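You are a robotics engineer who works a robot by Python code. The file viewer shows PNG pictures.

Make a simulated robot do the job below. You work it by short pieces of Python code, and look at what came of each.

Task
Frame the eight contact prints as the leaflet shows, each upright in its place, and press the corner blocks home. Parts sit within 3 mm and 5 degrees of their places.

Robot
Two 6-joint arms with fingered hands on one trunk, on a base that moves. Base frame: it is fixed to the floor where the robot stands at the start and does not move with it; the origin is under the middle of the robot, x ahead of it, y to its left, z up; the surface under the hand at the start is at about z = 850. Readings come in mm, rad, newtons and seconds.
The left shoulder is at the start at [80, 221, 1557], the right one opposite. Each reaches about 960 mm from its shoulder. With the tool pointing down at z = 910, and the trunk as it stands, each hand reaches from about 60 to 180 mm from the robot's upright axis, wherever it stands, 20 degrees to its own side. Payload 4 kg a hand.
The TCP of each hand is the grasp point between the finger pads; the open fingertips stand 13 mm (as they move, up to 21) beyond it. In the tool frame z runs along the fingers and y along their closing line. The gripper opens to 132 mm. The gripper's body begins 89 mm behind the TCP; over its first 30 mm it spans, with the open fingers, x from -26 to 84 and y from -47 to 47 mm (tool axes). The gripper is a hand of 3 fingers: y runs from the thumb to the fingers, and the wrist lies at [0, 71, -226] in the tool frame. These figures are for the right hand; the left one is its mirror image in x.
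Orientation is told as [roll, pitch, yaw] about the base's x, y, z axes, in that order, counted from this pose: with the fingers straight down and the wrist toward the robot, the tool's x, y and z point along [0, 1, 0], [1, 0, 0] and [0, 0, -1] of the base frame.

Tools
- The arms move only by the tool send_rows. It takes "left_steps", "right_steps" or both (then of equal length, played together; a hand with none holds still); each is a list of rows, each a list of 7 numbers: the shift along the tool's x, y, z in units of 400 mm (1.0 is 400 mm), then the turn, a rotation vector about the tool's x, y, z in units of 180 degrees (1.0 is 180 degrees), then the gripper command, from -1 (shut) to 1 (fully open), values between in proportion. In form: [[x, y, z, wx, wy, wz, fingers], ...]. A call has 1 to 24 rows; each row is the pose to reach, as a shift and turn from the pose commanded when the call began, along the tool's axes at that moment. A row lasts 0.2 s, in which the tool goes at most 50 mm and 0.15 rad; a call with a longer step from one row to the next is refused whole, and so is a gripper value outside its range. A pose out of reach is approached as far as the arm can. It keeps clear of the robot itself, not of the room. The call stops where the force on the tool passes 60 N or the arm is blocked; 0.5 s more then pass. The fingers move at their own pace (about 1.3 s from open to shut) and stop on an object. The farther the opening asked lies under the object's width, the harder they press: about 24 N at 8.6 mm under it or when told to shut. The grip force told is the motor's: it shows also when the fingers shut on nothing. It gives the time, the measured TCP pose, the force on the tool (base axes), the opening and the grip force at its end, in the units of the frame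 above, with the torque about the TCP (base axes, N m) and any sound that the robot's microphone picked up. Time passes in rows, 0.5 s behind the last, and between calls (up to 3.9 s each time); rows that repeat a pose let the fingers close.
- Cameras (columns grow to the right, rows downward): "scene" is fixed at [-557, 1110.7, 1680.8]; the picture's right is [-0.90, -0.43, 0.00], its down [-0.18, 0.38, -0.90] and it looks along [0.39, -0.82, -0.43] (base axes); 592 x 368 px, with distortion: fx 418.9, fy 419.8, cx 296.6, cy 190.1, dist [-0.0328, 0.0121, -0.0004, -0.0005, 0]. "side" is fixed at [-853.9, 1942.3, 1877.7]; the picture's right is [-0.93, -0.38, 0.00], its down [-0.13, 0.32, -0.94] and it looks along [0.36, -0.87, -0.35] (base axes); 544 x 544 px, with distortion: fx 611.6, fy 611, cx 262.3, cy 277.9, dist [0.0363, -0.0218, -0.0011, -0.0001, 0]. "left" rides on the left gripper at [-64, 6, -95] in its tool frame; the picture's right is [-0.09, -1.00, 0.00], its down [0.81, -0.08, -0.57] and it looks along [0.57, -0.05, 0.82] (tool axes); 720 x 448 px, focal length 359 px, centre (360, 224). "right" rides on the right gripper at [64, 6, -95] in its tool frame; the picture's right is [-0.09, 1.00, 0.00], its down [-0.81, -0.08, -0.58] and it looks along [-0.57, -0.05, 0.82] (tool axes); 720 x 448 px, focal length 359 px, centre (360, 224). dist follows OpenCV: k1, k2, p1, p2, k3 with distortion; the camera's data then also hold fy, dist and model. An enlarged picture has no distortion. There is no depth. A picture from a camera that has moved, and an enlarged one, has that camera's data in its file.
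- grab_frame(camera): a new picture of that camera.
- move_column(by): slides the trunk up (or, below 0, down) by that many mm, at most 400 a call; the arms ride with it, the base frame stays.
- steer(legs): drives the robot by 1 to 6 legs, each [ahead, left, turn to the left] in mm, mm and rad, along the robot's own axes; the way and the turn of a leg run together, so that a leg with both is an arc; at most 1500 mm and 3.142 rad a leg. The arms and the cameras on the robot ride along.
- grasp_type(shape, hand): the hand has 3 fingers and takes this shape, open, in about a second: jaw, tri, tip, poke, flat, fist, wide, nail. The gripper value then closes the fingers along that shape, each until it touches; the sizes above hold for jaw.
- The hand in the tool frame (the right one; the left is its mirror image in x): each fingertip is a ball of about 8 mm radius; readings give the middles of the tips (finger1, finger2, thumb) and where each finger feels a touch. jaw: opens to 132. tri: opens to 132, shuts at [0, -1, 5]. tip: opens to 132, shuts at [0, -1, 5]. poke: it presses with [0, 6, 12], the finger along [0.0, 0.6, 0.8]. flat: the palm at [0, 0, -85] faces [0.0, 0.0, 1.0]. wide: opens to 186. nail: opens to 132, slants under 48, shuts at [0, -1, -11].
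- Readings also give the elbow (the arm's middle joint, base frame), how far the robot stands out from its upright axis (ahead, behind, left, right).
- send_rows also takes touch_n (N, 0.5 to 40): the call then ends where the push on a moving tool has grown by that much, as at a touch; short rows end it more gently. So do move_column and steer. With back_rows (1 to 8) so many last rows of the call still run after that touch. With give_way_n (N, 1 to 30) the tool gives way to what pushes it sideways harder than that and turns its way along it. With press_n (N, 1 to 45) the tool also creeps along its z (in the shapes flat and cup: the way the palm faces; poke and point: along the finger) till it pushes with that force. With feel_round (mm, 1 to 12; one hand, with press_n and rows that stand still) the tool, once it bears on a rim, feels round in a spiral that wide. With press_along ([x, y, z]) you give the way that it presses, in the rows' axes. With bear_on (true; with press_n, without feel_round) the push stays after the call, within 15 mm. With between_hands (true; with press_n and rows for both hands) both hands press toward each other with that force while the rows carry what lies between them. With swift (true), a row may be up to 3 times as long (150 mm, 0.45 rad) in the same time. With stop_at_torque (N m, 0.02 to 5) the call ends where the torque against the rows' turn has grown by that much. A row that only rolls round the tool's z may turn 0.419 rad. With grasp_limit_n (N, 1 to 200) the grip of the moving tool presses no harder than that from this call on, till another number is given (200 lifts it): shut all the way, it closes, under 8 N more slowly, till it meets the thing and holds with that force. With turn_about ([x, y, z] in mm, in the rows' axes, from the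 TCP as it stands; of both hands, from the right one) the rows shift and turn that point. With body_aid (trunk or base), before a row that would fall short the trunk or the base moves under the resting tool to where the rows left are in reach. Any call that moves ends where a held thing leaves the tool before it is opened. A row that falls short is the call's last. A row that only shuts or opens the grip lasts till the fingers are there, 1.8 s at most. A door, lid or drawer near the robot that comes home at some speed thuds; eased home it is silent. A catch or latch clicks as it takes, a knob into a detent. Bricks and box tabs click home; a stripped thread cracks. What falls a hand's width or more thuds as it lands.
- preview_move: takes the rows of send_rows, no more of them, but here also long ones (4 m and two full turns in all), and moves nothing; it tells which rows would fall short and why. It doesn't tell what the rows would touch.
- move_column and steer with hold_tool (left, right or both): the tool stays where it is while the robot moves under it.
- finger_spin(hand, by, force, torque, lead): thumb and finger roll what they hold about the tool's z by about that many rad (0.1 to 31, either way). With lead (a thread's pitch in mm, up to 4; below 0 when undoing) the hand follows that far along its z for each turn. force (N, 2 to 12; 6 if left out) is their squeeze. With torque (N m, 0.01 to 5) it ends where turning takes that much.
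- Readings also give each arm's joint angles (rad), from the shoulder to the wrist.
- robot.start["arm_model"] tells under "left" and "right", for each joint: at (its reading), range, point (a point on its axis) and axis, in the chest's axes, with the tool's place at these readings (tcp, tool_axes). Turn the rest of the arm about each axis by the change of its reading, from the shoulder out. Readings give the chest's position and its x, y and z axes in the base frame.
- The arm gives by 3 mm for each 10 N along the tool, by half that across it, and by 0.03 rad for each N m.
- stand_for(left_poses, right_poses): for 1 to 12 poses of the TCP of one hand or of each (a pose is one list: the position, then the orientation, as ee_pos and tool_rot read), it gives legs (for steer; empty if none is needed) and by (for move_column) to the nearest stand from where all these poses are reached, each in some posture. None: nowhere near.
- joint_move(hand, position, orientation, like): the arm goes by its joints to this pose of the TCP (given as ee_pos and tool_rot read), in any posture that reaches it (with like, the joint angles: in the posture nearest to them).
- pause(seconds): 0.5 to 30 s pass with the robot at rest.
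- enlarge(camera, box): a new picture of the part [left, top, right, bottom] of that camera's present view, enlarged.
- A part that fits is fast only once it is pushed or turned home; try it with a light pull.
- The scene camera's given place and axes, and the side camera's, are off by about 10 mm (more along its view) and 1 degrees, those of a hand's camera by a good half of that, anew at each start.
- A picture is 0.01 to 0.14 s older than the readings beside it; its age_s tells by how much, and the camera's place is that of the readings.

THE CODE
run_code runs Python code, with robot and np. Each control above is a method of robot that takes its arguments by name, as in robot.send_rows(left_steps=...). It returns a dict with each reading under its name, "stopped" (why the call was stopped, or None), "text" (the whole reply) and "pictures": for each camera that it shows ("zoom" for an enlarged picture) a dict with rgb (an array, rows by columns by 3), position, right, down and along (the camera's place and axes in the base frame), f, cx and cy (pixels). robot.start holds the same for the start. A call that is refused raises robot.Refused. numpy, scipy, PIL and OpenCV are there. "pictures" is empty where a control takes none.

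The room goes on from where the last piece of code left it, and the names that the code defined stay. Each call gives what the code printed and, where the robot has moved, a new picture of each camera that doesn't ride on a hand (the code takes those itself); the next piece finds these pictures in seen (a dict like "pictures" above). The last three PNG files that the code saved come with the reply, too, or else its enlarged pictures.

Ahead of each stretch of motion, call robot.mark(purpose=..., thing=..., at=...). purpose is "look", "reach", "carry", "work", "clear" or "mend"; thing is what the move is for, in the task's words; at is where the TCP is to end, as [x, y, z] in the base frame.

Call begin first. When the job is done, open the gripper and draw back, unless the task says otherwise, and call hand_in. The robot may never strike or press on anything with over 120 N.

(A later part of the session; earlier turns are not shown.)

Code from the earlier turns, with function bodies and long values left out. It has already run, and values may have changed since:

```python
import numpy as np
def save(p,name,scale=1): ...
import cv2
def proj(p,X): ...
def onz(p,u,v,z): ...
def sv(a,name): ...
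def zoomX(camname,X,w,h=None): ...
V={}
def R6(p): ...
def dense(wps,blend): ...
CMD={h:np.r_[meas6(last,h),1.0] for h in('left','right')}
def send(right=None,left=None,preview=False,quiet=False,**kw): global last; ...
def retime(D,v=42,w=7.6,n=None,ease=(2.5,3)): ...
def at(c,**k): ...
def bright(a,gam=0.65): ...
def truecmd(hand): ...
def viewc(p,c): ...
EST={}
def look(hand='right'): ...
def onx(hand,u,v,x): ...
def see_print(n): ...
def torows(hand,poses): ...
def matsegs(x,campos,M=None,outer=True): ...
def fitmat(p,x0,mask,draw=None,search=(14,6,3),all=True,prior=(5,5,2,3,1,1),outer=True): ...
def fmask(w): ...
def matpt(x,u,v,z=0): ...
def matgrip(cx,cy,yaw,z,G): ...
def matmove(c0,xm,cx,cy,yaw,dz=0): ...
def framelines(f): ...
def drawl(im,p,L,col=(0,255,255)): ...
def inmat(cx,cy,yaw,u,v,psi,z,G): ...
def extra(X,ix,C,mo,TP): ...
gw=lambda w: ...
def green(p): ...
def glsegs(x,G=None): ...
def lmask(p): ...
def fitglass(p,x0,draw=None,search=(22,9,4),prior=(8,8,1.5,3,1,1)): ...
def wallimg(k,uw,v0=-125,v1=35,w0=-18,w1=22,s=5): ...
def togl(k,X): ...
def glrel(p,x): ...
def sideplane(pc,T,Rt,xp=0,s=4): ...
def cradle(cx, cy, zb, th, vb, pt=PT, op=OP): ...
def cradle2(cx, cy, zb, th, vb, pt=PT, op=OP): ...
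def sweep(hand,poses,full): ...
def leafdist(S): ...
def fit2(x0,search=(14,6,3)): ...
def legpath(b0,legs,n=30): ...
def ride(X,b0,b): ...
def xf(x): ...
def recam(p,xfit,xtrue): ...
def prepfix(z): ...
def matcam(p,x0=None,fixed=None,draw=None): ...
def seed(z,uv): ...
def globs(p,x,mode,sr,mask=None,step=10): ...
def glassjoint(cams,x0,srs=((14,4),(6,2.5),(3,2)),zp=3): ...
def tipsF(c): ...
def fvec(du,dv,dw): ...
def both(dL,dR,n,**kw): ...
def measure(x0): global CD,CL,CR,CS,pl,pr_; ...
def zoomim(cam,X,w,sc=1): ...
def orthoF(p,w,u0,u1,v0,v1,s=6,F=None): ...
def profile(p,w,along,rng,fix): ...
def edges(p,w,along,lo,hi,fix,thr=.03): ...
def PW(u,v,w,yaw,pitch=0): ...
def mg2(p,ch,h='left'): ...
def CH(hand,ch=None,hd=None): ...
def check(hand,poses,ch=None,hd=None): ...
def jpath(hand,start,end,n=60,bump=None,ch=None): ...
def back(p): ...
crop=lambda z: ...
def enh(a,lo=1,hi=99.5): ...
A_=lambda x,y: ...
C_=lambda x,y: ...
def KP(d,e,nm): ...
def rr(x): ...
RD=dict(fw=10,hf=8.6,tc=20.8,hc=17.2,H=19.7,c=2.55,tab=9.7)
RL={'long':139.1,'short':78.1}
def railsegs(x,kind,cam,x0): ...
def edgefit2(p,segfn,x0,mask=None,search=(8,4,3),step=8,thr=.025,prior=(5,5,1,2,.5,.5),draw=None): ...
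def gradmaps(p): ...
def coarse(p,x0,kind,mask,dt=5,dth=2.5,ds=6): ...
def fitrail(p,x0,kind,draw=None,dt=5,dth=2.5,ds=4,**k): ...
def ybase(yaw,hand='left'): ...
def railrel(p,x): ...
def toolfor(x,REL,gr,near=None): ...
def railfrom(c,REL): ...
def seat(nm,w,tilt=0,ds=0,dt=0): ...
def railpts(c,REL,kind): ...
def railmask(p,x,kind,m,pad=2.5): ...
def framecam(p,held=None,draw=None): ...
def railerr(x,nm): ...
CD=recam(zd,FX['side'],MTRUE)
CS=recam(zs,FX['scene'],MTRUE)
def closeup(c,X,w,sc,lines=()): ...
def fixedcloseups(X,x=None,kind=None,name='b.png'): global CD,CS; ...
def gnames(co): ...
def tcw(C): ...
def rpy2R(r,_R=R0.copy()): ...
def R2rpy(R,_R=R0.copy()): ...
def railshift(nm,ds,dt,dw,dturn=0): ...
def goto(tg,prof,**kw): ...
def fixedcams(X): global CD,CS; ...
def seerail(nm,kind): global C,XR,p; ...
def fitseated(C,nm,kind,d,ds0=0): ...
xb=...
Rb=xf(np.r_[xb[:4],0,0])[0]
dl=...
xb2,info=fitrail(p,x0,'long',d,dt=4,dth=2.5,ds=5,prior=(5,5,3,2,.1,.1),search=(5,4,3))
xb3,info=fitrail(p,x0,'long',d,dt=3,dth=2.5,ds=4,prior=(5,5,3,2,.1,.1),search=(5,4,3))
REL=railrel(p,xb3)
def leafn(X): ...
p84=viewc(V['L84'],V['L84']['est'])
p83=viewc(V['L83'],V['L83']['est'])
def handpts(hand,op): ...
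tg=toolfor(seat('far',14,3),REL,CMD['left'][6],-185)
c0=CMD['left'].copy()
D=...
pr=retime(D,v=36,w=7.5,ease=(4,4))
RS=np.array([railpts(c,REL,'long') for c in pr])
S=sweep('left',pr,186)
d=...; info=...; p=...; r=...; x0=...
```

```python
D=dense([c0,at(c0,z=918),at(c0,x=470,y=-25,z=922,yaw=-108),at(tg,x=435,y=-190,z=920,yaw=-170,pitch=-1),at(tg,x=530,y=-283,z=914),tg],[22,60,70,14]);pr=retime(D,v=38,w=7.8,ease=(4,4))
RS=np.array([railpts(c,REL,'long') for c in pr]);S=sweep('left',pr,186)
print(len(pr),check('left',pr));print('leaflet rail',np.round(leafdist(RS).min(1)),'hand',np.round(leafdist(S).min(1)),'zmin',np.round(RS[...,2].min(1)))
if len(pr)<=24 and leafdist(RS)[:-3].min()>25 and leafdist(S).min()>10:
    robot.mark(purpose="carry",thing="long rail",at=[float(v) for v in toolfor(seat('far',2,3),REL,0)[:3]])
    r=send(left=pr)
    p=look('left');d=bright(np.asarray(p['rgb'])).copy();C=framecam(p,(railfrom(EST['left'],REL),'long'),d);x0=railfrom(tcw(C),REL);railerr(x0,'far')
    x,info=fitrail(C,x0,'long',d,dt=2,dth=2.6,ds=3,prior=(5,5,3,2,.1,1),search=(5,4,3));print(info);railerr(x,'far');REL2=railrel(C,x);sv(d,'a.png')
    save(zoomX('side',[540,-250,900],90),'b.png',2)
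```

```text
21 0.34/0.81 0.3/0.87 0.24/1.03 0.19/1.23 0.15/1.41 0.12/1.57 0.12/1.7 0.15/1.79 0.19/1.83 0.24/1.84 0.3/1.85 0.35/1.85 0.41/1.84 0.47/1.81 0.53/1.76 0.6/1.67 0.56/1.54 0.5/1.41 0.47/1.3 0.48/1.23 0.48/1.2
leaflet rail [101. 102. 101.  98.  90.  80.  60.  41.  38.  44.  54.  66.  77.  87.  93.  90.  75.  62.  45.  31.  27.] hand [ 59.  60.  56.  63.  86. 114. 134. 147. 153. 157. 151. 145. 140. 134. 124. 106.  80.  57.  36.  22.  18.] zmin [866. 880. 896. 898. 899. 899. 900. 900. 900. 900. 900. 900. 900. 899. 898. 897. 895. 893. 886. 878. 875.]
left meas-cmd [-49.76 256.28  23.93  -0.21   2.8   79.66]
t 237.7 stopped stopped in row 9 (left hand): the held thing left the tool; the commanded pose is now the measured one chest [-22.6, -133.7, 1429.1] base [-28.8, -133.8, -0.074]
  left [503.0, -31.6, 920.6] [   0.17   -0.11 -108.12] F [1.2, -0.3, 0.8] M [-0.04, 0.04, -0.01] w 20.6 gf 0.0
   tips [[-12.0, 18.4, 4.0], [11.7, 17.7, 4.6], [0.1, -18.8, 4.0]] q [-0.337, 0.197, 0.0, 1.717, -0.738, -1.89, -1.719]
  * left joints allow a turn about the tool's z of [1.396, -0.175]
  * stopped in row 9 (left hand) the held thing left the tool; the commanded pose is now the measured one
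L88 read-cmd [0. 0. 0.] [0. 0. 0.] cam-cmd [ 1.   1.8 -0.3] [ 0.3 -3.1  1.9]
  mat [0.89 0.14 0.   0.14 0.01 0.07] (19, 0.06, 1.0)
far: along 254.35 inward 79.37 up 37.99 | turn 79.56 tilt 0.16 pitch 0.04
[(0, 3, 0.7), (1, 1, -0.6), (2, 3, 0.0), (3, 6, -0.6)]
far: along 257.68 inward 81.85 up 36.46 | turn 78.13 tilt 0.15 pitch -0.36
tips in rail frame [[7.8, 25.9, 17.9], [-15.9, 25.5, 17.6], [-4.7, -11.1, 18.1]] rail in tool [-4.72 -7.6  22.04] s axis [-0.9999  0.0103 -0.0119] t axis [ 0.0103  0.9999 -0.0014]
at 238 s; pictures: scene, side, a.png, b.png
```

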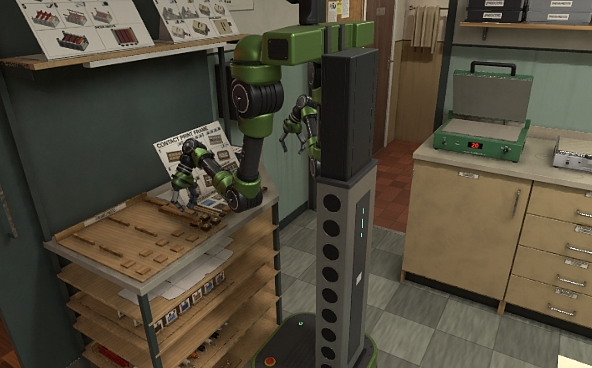

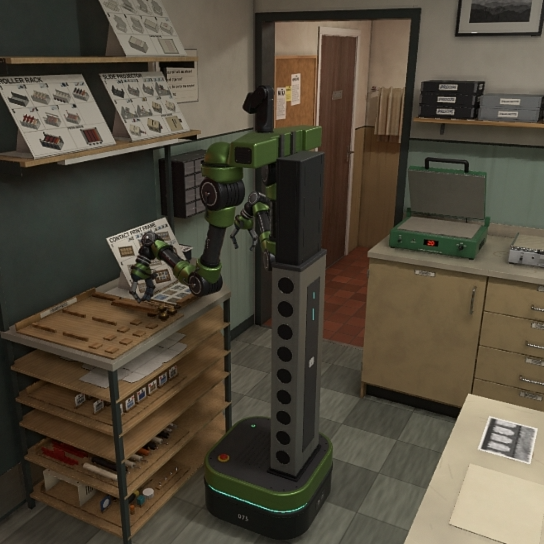

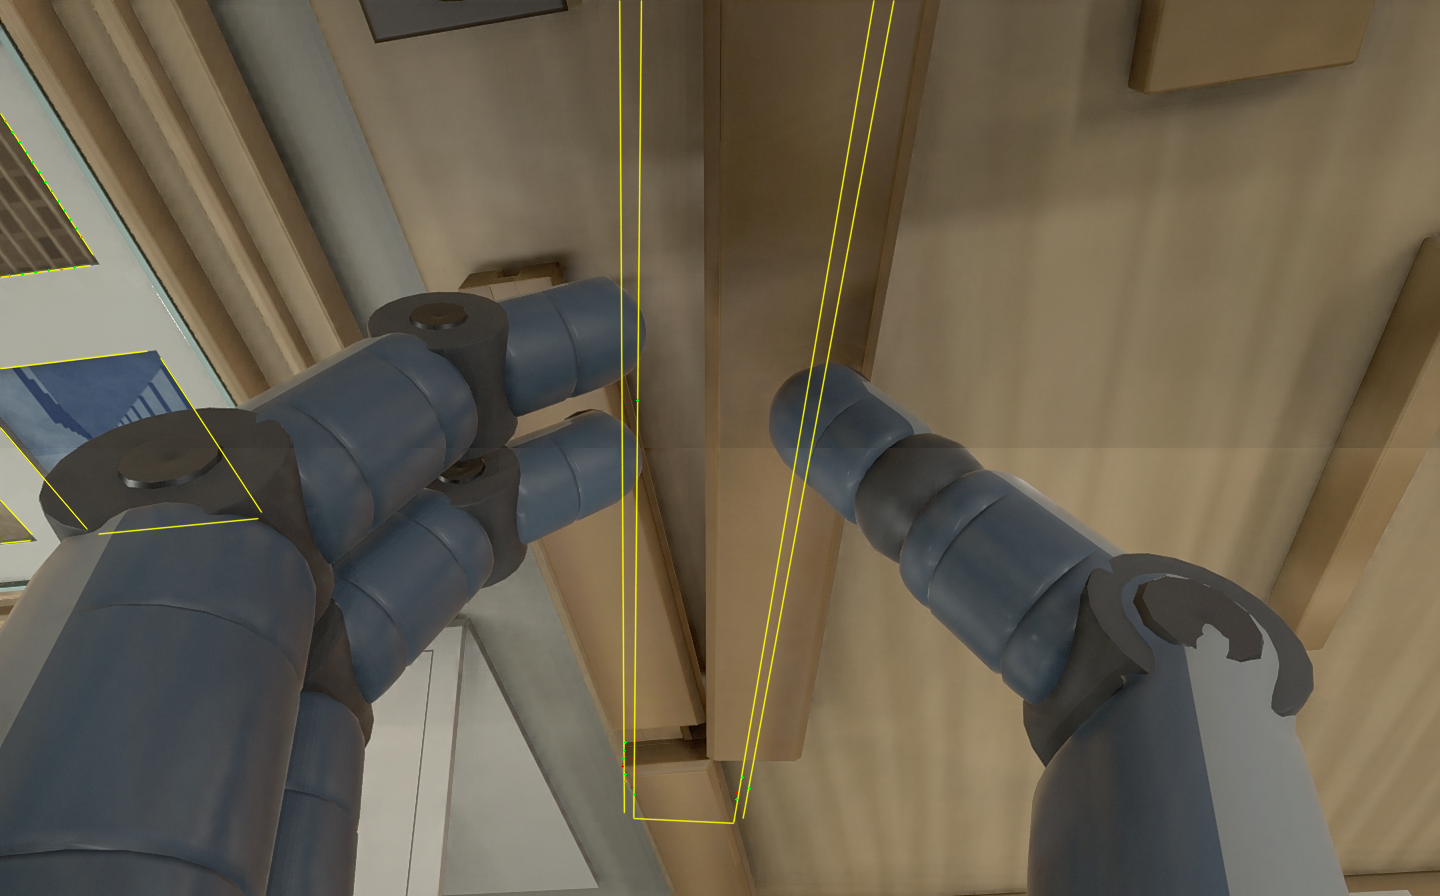

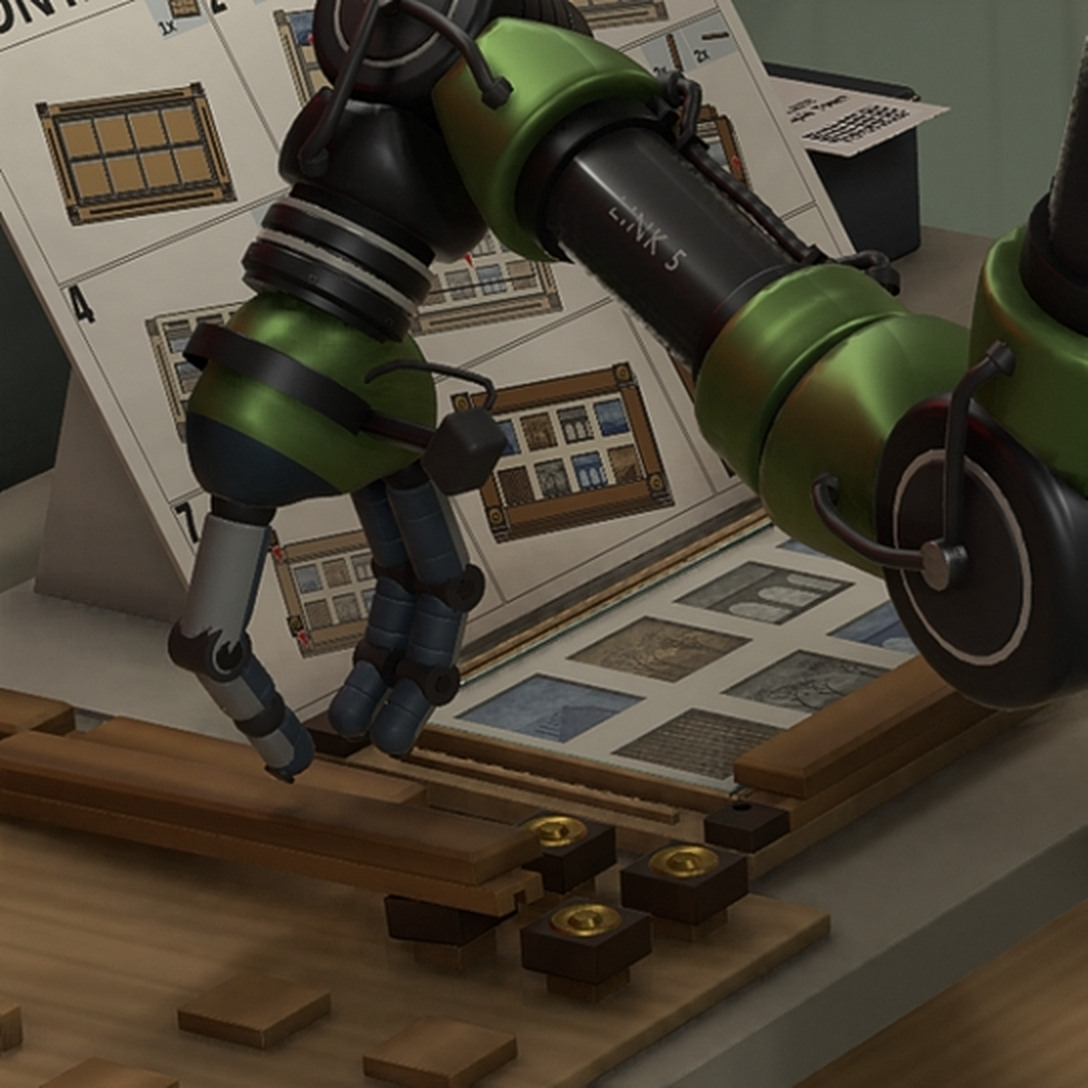

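```python
import inspect
truecmd('left')
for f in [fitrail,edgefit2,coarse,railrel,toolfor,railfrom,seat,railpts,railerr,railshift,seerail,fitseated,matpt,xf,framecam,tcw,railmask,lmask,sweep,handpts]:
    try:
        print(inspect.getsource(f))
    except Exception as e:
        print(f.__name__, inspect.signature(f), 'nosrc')
print(RD,RL)
a=zoomX('side',[540,-40,865],130);b=zoomX('scene',[540,-40,865],150)
save(a,'a.png',2);save(b,'b.png',2);save(V['L88'],'c.png')
```

```text
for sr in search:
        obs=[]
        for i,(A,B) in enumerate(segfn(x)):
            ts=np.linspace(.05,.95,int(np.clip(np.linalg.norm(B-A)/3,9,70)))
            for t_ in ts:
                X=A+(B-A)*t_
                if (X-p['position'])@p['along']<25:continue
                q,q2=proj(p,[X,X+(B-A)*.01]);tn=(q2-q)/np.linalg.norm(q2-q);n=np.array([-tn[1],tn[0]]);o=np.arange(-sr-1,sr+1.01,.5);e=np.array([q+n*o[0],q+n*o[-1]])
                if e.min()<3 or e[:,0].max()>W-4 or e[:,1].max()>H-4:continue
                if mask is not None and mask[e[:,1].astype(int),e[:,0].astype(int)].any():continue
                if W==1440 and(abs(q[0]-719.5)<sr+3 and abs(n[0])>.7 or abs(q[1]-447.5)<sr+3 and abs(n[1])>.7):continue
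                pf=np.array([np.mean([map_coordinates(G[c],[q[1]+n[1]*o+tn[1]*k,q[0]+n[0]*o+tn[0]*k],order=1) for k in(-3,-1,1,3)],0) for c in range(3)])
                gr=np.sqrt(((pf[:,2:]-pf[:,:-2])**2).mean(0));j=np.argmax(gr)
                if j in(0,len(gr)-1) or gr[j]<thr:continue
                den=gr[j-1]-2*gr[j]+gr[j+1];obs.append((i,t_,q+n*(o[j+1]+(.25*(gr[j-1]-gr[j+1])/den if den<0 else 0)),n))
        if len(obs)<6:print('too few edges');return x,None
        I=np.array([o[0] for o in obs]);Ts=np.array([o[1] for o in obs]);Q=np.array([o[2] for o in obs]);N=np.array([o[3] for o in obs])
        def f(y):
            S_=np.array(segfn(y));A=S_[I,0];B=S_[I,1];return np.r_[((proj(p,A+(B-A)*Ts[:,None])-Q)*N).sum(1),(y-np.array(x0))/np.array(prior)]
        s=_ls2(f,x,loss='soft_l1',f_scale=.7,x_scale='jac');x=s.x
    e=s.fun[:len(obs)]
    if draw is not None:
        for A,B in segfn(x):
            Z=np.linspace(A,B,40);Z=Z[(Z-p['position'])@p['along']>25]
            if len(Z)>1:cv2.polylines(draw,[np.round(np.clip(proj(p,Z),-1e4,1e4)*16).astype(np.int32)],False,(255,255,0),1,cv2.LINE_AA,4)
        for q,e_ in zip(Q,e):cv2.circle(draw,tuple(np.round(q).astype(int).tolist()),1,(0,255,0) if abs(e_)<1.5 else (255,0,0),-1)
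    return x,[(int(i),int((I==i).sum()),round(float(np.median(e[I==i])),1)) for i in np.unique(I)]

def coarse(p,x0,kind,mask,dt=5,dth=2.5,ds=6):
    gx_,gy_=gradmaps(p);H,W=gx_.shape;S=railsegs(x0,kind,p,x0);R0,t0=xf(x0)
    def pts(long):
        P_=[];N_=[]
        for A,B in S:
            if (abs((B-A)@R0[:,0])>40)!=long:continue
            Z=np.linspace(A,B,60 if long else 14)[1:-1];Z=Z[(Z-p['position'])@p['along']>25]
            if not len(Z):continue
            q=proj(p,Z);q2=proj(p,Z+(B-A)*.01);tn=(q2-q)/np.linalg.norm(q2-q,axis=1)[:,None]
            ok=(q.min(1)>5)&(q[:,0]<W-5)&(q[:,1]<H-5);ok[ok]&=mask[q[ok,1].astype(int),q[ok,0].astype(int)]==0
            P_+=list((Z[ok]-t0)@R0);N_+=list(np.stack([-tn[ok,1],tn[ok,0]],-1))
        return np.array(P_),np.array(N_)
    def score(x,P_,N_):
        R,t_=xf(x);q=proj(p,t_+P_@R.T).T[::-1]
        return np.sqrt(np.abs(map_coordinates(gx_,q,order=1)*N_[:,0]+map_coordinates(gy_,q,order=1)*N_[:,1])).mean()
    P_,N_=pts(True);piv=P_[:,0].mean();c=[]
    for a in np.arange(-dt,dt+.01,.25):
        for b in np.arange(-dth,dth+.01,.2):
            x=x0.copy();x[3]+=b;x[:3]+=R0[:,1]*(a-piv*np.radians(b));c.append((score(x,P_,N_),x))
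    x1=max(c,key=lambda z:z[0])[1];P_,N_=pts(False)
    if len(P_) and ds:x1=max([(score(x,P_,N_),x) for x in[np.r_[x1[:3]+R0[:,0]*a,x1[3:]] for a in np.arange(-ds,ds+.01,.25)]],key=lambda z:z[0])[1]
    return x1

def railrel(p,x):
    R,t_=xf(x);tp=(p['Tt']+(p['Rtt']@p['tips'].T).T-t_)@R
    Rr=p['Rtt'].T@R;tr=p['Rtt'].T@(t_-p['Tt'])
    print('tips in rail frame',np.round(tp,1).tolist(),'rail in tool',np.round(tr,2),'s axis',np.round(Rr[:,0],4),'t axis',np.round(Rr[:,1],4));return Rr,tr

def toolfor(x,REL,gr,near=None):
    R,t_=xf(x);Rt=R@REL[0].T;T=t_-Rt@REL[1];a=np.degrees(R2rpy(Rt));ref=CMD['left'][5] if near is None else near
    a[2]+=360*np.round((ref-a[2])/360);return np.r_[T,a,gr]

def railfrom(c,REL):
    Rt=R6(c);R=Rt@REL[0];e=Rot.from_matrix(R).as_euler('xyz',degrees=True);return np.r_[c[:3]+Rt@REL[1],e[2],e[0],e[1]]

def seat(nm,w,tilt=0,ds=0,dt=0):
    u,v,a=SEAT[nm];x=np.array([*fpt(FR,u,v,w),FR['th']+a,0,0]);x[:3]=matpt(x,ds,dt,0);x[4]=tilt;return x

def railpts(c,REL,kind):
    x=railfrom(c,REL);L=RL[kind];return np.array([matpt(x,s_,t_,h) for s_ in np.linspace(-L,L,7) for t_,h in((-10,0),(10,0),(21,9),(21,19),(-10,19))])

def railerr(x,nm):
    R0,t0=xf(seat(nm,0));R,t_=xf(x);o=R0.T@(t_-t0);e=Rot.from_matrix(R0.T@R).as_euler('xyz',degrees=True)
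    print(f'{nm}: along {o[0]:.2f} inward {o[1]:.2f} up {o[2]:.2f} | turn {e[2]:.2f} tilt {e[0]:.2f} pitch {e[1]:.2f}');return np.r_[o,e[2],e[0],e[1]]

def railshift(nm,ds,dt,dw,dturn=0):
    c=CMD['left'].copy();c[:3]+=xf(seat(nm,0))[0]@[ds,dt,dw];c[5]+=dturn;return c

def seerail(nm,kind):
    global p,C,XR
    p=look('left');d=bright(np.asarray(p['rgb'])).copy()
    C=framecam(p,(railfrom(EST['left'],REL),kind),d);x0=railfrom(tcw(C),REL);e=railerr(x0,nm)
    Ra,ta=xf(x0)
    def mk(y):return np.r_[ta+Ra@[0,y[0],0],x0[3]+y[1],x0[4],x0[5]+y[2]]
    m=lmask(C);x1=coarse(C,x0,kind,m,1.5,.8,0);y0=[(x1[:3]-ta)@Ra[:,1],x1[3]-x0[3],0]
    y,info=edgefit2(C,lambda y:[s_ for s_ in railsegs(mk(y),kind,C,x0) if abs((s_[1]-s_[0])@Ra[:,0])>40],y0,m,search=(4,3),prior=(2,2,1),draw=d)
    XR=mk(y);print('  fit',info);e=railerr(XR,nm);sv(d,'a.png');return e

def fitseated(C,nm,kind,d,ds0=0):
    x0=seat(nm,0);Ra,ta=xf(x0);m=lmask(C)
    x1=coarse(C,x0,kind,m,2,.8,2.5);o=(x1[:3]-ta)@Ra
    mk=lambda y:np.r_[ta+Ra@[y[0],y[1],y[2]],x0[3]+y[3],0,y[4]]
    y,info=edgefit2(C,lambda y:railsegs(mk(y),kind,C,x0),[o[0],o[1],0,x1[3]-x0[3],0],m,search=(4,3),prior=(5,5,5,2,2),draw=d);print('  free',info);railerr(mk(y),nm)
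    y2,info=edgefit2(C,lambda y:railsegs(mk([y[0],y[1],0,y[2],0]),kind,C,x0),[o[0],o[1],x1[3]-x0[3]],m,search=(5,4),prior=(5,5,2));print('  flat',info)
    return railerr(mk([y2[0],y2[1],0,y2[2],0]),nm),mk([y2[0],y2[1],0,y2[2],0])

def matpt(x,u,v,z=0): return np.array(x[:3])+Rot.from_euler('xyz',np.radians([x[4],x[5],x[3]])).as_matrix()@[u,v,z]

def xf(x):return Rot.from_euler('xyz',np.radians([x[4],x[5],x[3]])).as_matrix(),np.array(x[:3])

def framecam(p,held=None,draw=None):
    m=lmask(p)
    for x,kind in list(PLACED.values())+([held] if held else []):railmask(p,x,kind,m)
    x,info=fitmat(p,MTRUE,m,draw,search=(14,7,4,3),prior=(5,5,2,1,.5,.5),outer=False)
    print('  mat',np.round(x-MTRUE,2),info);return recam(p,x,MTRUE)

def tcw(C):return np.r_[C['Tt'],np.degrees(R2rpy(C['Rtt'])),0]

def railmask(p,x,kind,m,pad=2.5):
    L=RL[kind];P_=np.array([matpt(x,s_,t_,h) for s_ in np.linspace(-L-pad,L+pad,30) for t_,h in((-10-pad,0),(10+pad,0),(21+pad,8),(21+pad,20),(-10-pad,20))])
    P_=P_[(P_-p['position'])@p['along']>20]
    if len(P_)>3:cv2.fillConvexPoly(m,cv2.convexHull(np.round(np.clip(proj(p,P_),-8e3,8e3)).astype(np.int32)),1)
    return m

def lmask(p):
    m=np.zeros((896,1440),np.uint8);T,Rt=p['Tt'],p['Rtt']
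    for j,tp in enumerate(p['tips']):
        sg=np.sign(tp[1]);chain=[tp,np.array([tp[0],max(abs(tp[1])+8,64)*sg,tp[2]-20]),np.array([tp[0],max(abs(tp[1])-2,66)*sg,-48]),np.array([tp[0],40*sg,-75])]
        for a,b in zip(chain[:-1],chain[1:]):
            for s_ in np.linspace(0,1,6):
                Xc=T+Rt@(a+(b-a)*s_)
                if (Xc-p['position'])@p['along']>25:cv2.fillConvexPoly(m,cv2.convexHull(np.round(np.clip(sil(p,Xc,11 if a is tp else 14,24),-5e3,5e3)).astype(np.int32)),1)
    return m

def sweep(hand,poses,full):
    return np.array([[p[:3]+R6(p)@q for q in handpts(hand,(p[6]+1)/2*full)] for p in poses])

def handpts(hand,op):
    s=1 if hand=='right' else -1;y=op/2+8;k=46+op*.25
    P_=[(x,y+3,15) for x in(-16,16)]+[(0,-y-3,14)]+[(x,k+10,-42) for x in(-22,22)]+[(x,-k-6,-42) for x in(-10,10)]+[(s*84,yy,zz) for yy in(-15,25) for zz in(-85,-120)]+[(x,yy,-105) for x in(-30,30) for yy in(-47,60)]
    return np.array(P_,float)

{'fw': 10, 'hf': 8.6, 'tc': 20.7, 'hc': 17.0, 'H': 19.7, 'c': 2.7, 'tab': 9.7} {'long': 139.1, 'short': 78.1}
at 238 s; pictures: scene, side, a.png, b.png, c.png
```

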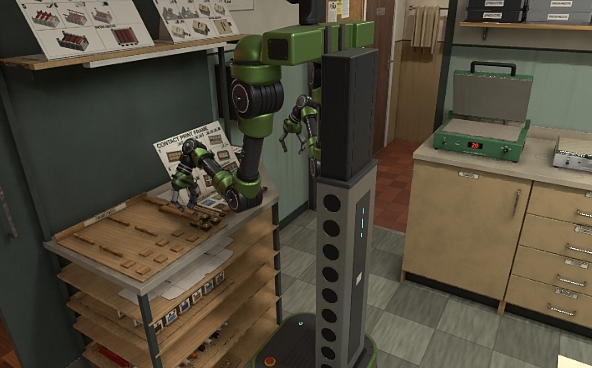

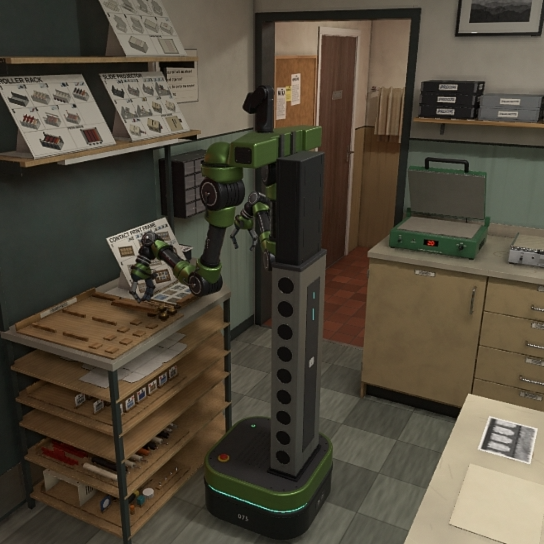

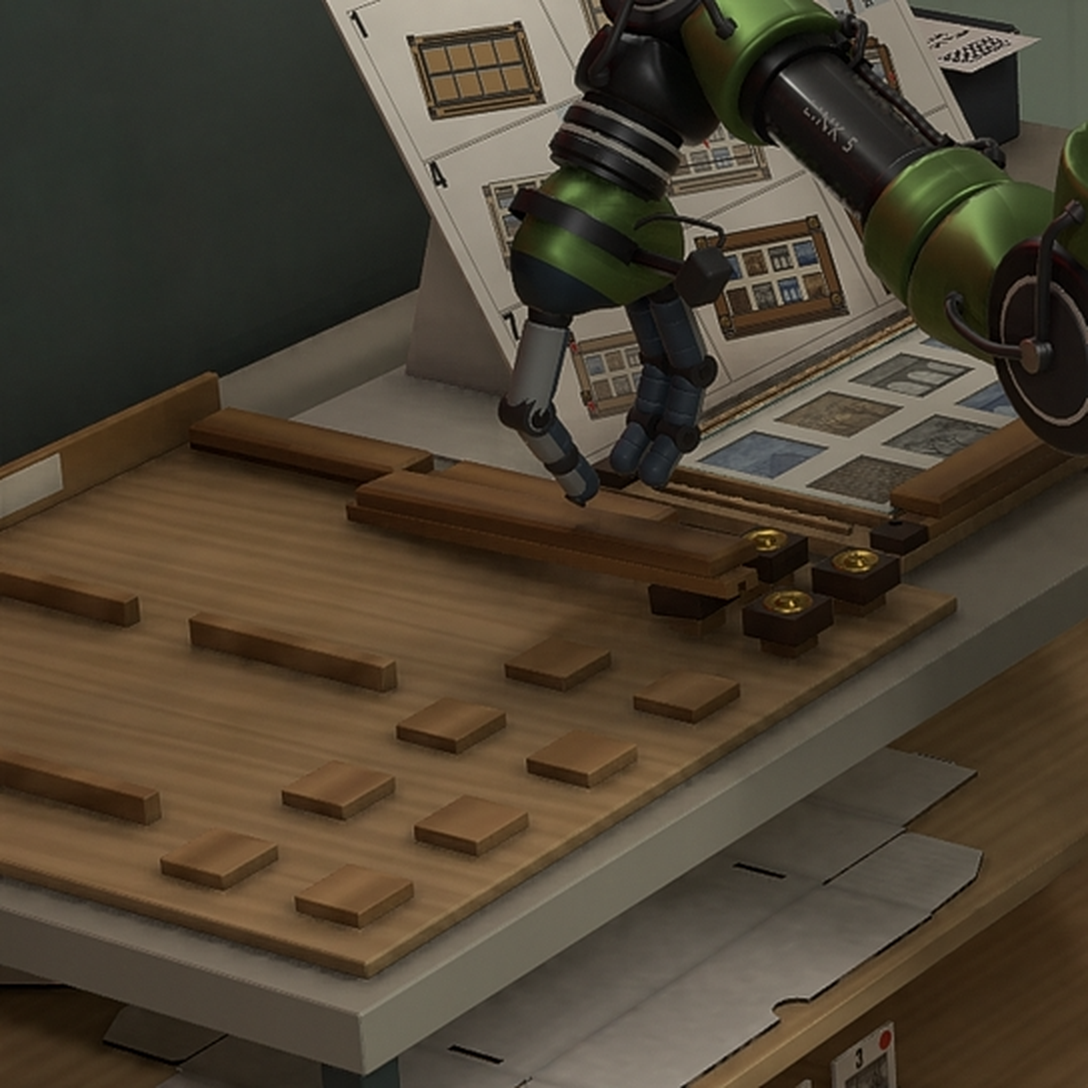

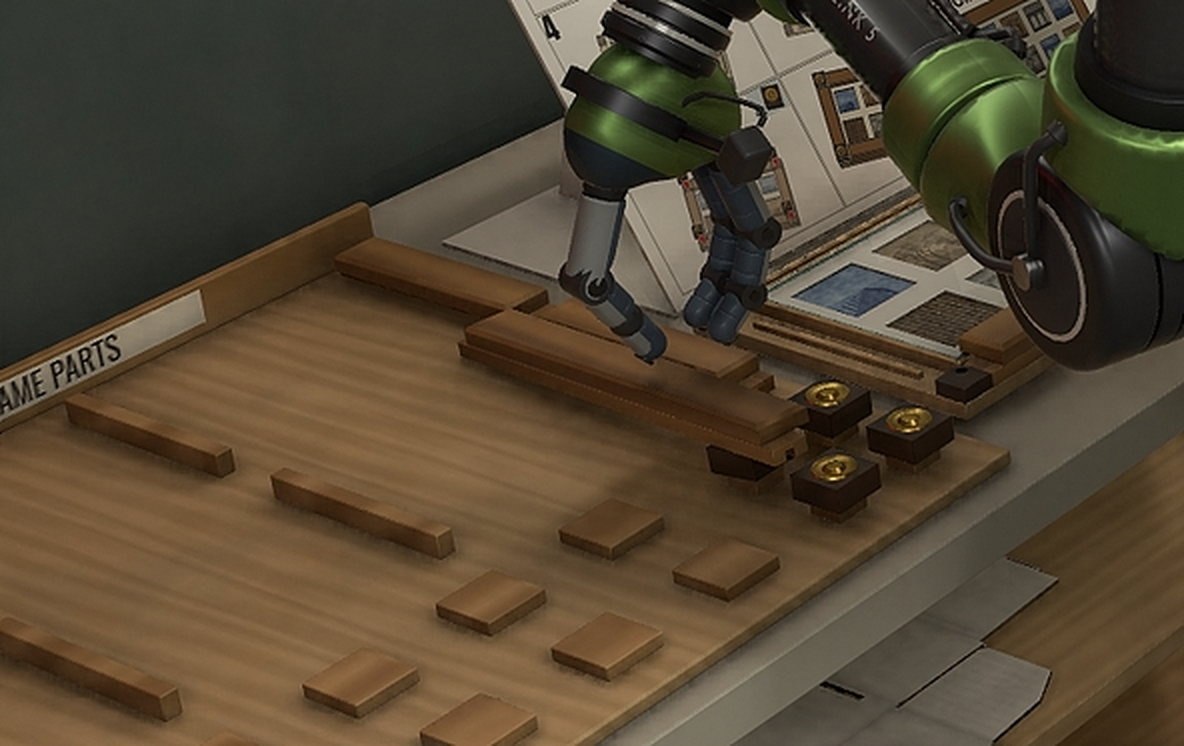

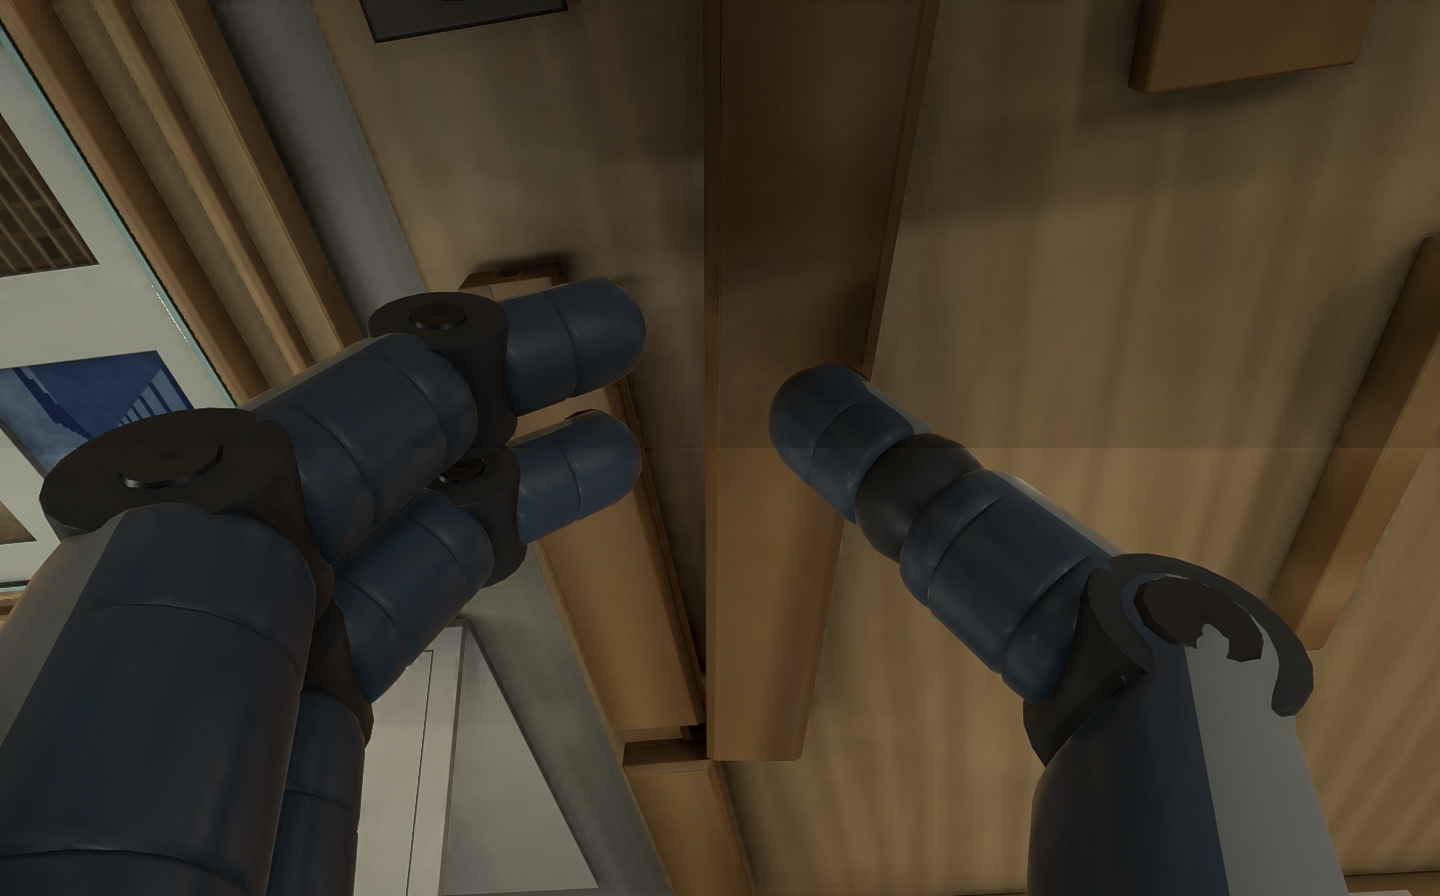

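```python
print(CMD['left'],EST['left'])
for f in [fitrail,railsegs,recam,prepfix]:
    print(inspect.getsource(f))
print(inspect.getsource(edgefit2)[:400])
fixedcams(np.array([430,0,875.]))
sv(np.hstack([closeup(c,np.array([430,-5,875.]),75,5)[0] for c in(CD,CS)]),'a.png')
print(REL)
```

```text
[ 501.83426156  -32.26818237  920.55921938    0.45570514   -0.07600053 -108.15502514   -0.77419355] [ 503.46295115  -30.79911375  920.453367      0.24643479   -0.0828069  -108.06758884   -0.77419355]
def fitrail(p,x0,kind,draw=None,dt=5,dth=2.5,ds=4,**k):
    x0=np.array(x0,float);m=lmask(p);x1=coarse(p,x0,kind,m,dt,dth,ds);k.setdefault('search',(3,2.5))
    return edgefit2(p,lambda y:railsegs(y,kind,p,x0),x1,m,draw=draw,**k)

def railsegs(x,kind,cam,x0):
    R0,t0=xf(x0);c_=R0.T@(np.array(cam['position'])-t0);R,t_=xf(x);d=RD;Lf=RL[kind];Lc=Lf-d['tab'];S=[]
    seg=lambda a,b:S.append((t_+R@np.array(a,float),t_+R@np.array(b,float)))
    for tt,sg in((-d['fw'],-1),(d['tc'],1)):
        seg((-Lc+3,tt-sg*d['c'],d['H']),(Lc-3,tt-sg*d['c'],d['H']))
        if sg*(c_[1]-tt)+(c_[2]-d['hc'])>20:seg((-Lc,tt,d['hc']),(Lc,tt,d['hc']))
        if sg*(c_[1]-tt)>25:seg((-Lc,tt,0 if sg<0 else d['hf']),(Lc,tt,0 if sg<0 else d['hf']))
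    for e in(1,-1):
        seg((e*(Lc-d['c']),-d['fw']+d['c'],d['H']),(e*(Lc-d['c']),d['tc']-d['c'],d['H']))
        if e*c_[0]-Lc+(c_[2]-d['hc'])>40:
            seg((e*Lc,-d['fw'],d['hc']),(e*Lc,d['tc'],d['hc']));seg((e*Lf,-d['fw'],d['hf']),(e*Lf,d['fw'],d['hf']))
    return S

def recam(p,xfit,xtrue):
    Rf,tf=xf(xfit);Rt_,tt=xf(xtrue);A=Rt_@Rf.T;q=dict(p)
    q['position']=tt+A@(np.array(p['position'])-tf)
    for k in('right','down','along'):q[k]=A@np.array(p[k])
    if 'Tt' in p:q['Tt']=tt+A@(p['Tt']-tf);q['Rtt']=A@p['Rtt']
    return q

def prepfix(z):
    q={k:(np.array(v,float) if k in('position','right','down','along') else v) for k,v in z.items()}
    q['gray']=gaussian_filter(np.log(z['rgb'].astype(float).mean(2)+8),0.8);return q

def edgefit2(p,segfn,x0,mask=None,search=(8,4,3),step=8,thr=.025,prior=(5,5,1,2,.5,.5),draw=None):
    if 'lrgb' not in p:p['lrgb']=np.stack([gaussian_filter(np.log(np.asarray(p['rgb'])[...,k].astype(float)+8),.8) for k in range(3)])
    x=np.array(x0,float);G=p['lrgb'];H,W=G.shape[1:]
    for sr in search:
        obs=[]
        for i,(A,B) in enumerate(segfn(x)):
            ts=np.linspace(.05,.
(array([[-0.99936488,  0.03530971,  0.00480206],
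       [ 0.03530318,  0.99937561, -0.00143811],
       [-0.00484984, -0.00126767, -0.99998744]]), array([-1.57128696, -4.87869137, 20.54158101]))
at 238 s; pictures: a.png
```

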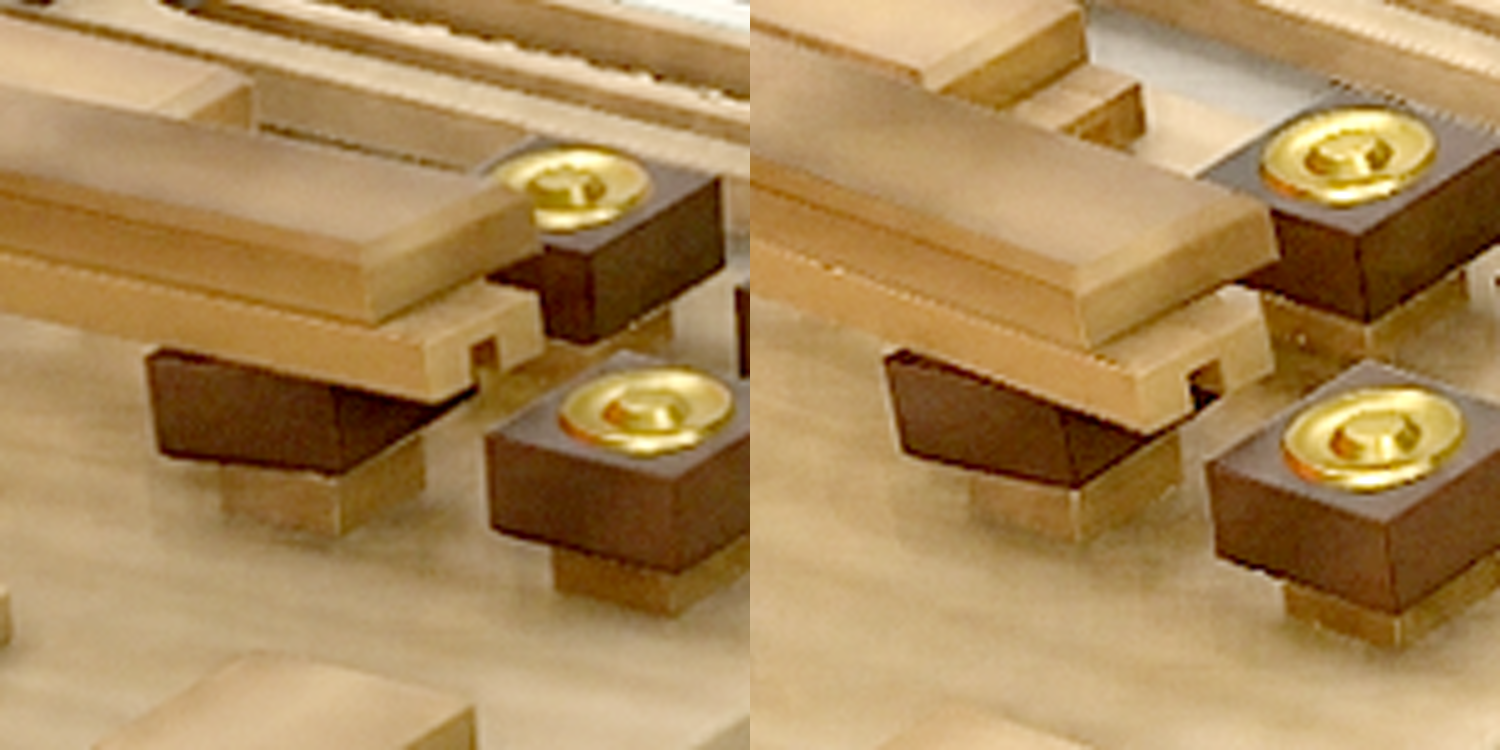

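```python
p=look('left')
P1=onz(p,718,760,880);P2=onz(p,798,760,880);P3=onz(p,722,20,898);P4=onz(p,920,20,898)
print(P1,P2,P3,P4)
th=np.degrees(np.arctan2(*((P3+P4-P1-P2)[[1,0]])));print(th)
far=(P1+P2)/2;sdir=np.array([np.cos(np.radians(th)),np.sin(np.radians(th)),0]);tdir=np.array([-sdir[1],sdir[0],0])
x0=np.r_[far[:2]+sdir[:2]*126.5-tdir[:2]*5.35,873,th,0,-5.2]
d=bright(np.asarray(p['rgb'])).copy()
x,info=fitrail(p,x0,'long',d,dt=4,dth=2,ds=4,prior=(6,6,4,3,3,3),search=(5,3,2.5));print(np.round(x0,1),np.round(x,2),info)
sv(d,'a.png')
fixedcams(np.array([540,-25,875.]))
ims=[]
for c in(CD,CS):
    dd=enh(np.asarray(c['rgb'])).copy()
    for A,B in railsegs(x,'long',c,x):cv2.line(dd,*[tuple(np.round(q*16).astype(int).tolist()) for q in proj(c,[A,B])],(0,255,255),1,cv2.LINE_AA,4)
    u,v=proj(c,x[:3])[0].astype(int);ims.append(cv2.resize(dd[max(v-90,0):max(v-90,0)+160,max(u-200,0):max(u-200,0)+400],None,fx=3.5,fy=3.5,interpolation=cv2.INTER_CUBIC))
print([i.shape for i in ims])
sv(np.vstack(ims),'b.png')
XB=x
```

```text
L89 read-cmd [1.2 0.7 0. ] [0.9 4.9 0.7] cam-cmd [ 2.2  2.4 -0.3] [1.2 1.8 2.6]
[655.91241443 -65.2196993  880.        ] [661.28599563 -40.01820822 880.        ] [454.31352498 -16.91344484 898.        ] [460.36994017   9.09627508 898.        ]
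166.39433553187274
[536.9 -17.7 873.  166.4   0.   -5.2] [533.38 -17.95 875.54 166.13   0.84  -6.33] [(0, 47, 0.2), (1, 49, -0.3), (3, 59, 0.0), (7, 9, 0.0)]
[(560, 1400, 3), (560, 1400, 3)]
at 238 s; pictures: a.png, b.png
```

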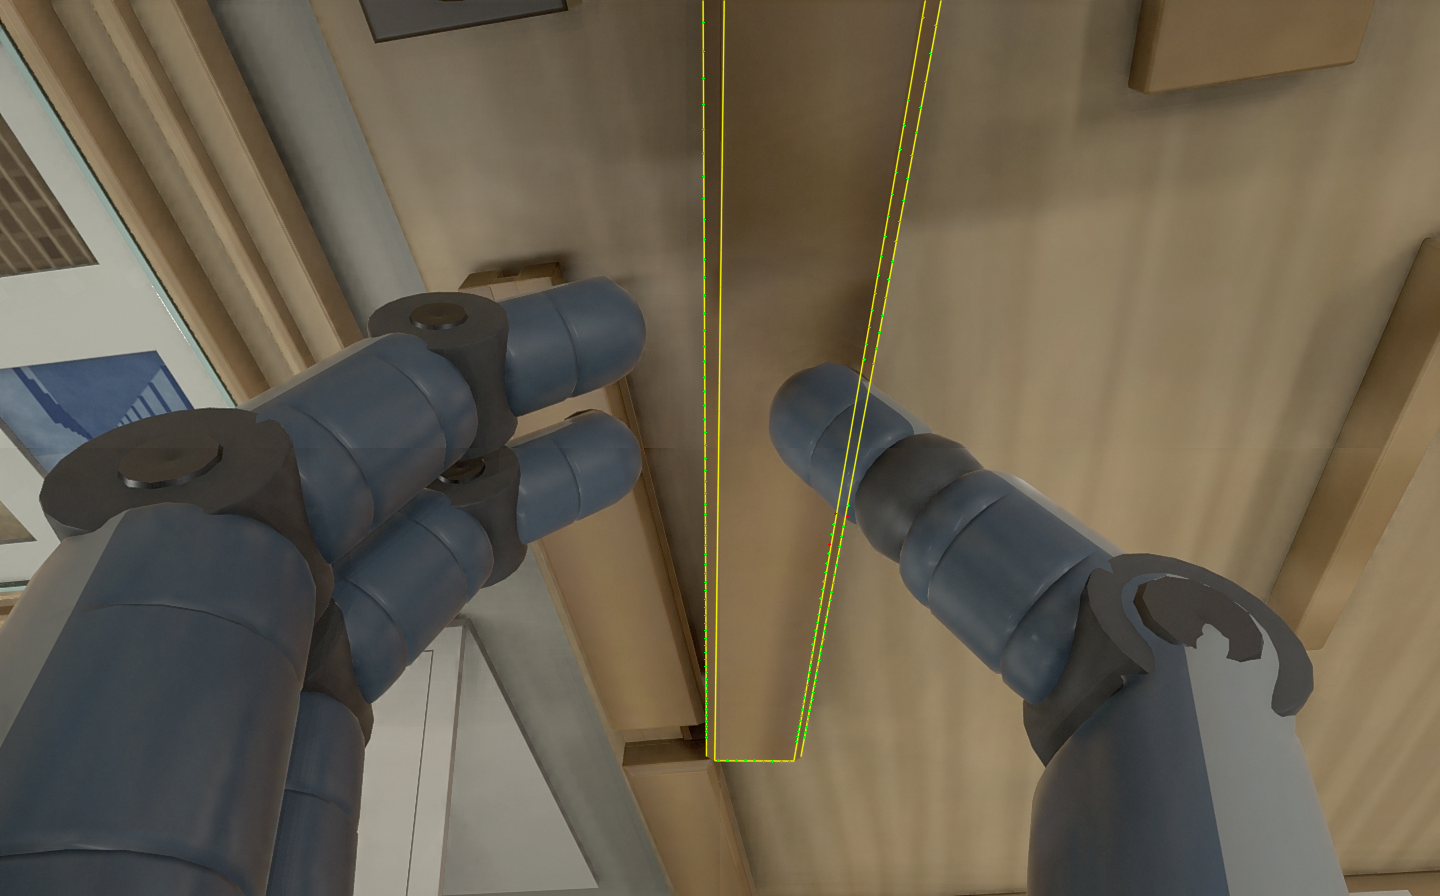

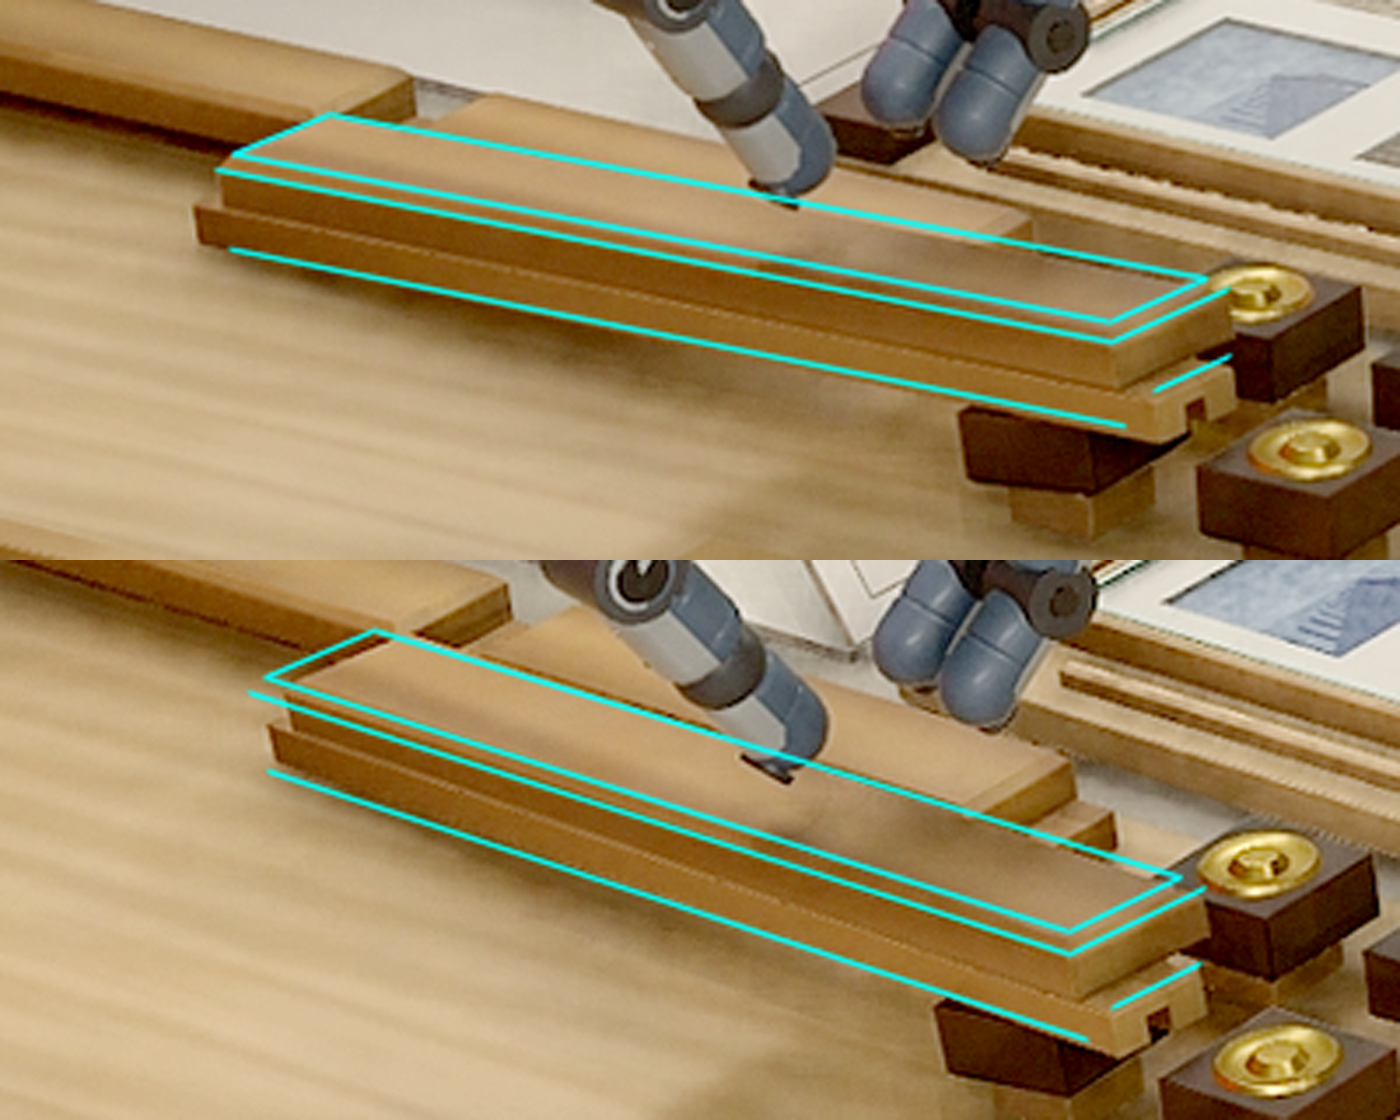

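```python
def mkREL(a,hmid,s0=0):
    a=np.radians(a);Rr=np.array([[-1,0,0],[0,np.cos(a),np.sin(a)],[0,np.sin(a),-np.cos(a)]]).T
    return Rr,np.array([0,-0.1,4.3])-Rr@[s0,5.35,hmid]
RW=mkREL(1.5,14.4)
XB[4]=0.3
off=EST['left'][:3]-CMD['left'][:3];print(off)
tg=toolfor(XB,RW,gw(44));tg[:3]-=off*.6;print(np.round(tg,2))
c=CMD['left'].copy()
up=tg.copy();up[:3]-=R6(tg)[:,2]*22
mid=(c+up)/2;mid[6]=gw(44);mid[2]=c[2]-1
P_=retime(dense([c,mid,up,tg],[6,8]),v=10,w=3)
Rb,tb=xf(XB)
for q in P_:
    op=(q[6]+1)*93
    print(np.round(q,1),round(op),[np.round((q[:3]+R6(q)@np.array(v)-tb)@Rb,1).tolist() for v in([0,op/2+7,14.9],[0,-op/2-8,14])])
print(check('left',P_))
```

```text
[ 1.51211575  1.40225038 -0.10993044]
[ 533.22  -24.37  894.22   -6.33   -1.79 -103.67   -0.53]
[ 503.5  -31.9  920.5    0.1   -0.2 -107.9   -0.7] 23 [[30.1, 39.5, 26.7], [27.5, 1.3, 28.0]]
[ 508.6  -30.7  920.2   -0.9   -0.4 -107.3   -0.7] 30 [[25.8, 40.6, 27.0], [23.1, -4.5, 28.1]]
[ 516.9  -28.7  919.6   -2.6   -0.8 -106.2   -0.6] 41 [[18.3, 42.0, 27.5], [16.1, -13.6, 28.1]]
[ 525.3  -26.8  918.2   -4.2   -1.3 -105.1   -0.5] 44 [[10.6, 39.9, 27.3], [9.3, -19.1, 27.3]]
[ 533.   -24.9  915.2   -5.8   -1.7 -104.    -0.5] 44 [[3.1, 36.4, 25.3], [2.8, -22.6, 24.9]]
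[ 534.7  -24.3  907.1   -6.3   -1.8 -103.7   -0.5] 44 [[0.7, 35.4, 17.5], [0.7, -23.6, 16.9]]
[ 533.9  -24.4  899.9   -6.3   -1.8 -103.7   -0.5] 44 [[0.7, 35.6, 10.3], [0.7, -23.4, 9.7]]
[ 533.4  -24.4  895.6   -6.3   -1.8 -103.7   -0.5] 44 [[0.7, 35.7, 6.0], [0.7, -23.3, 5.3]]
[ 533.2  -24.4  894.2   -6.3   -1.8 -103.7   -0.5] 44 [[0.7, 35.8, 4.6], [0.7, -23.3, 3.9]]
0.13/1.69 0.12/1.66 0.11/1.61 0.1/1.55 0.09/1.49 0.1/1.45 0.12/1.44 0.13/1.43 0.13/1.43
at 238 s; pictures: none, as the robot has not moved
```

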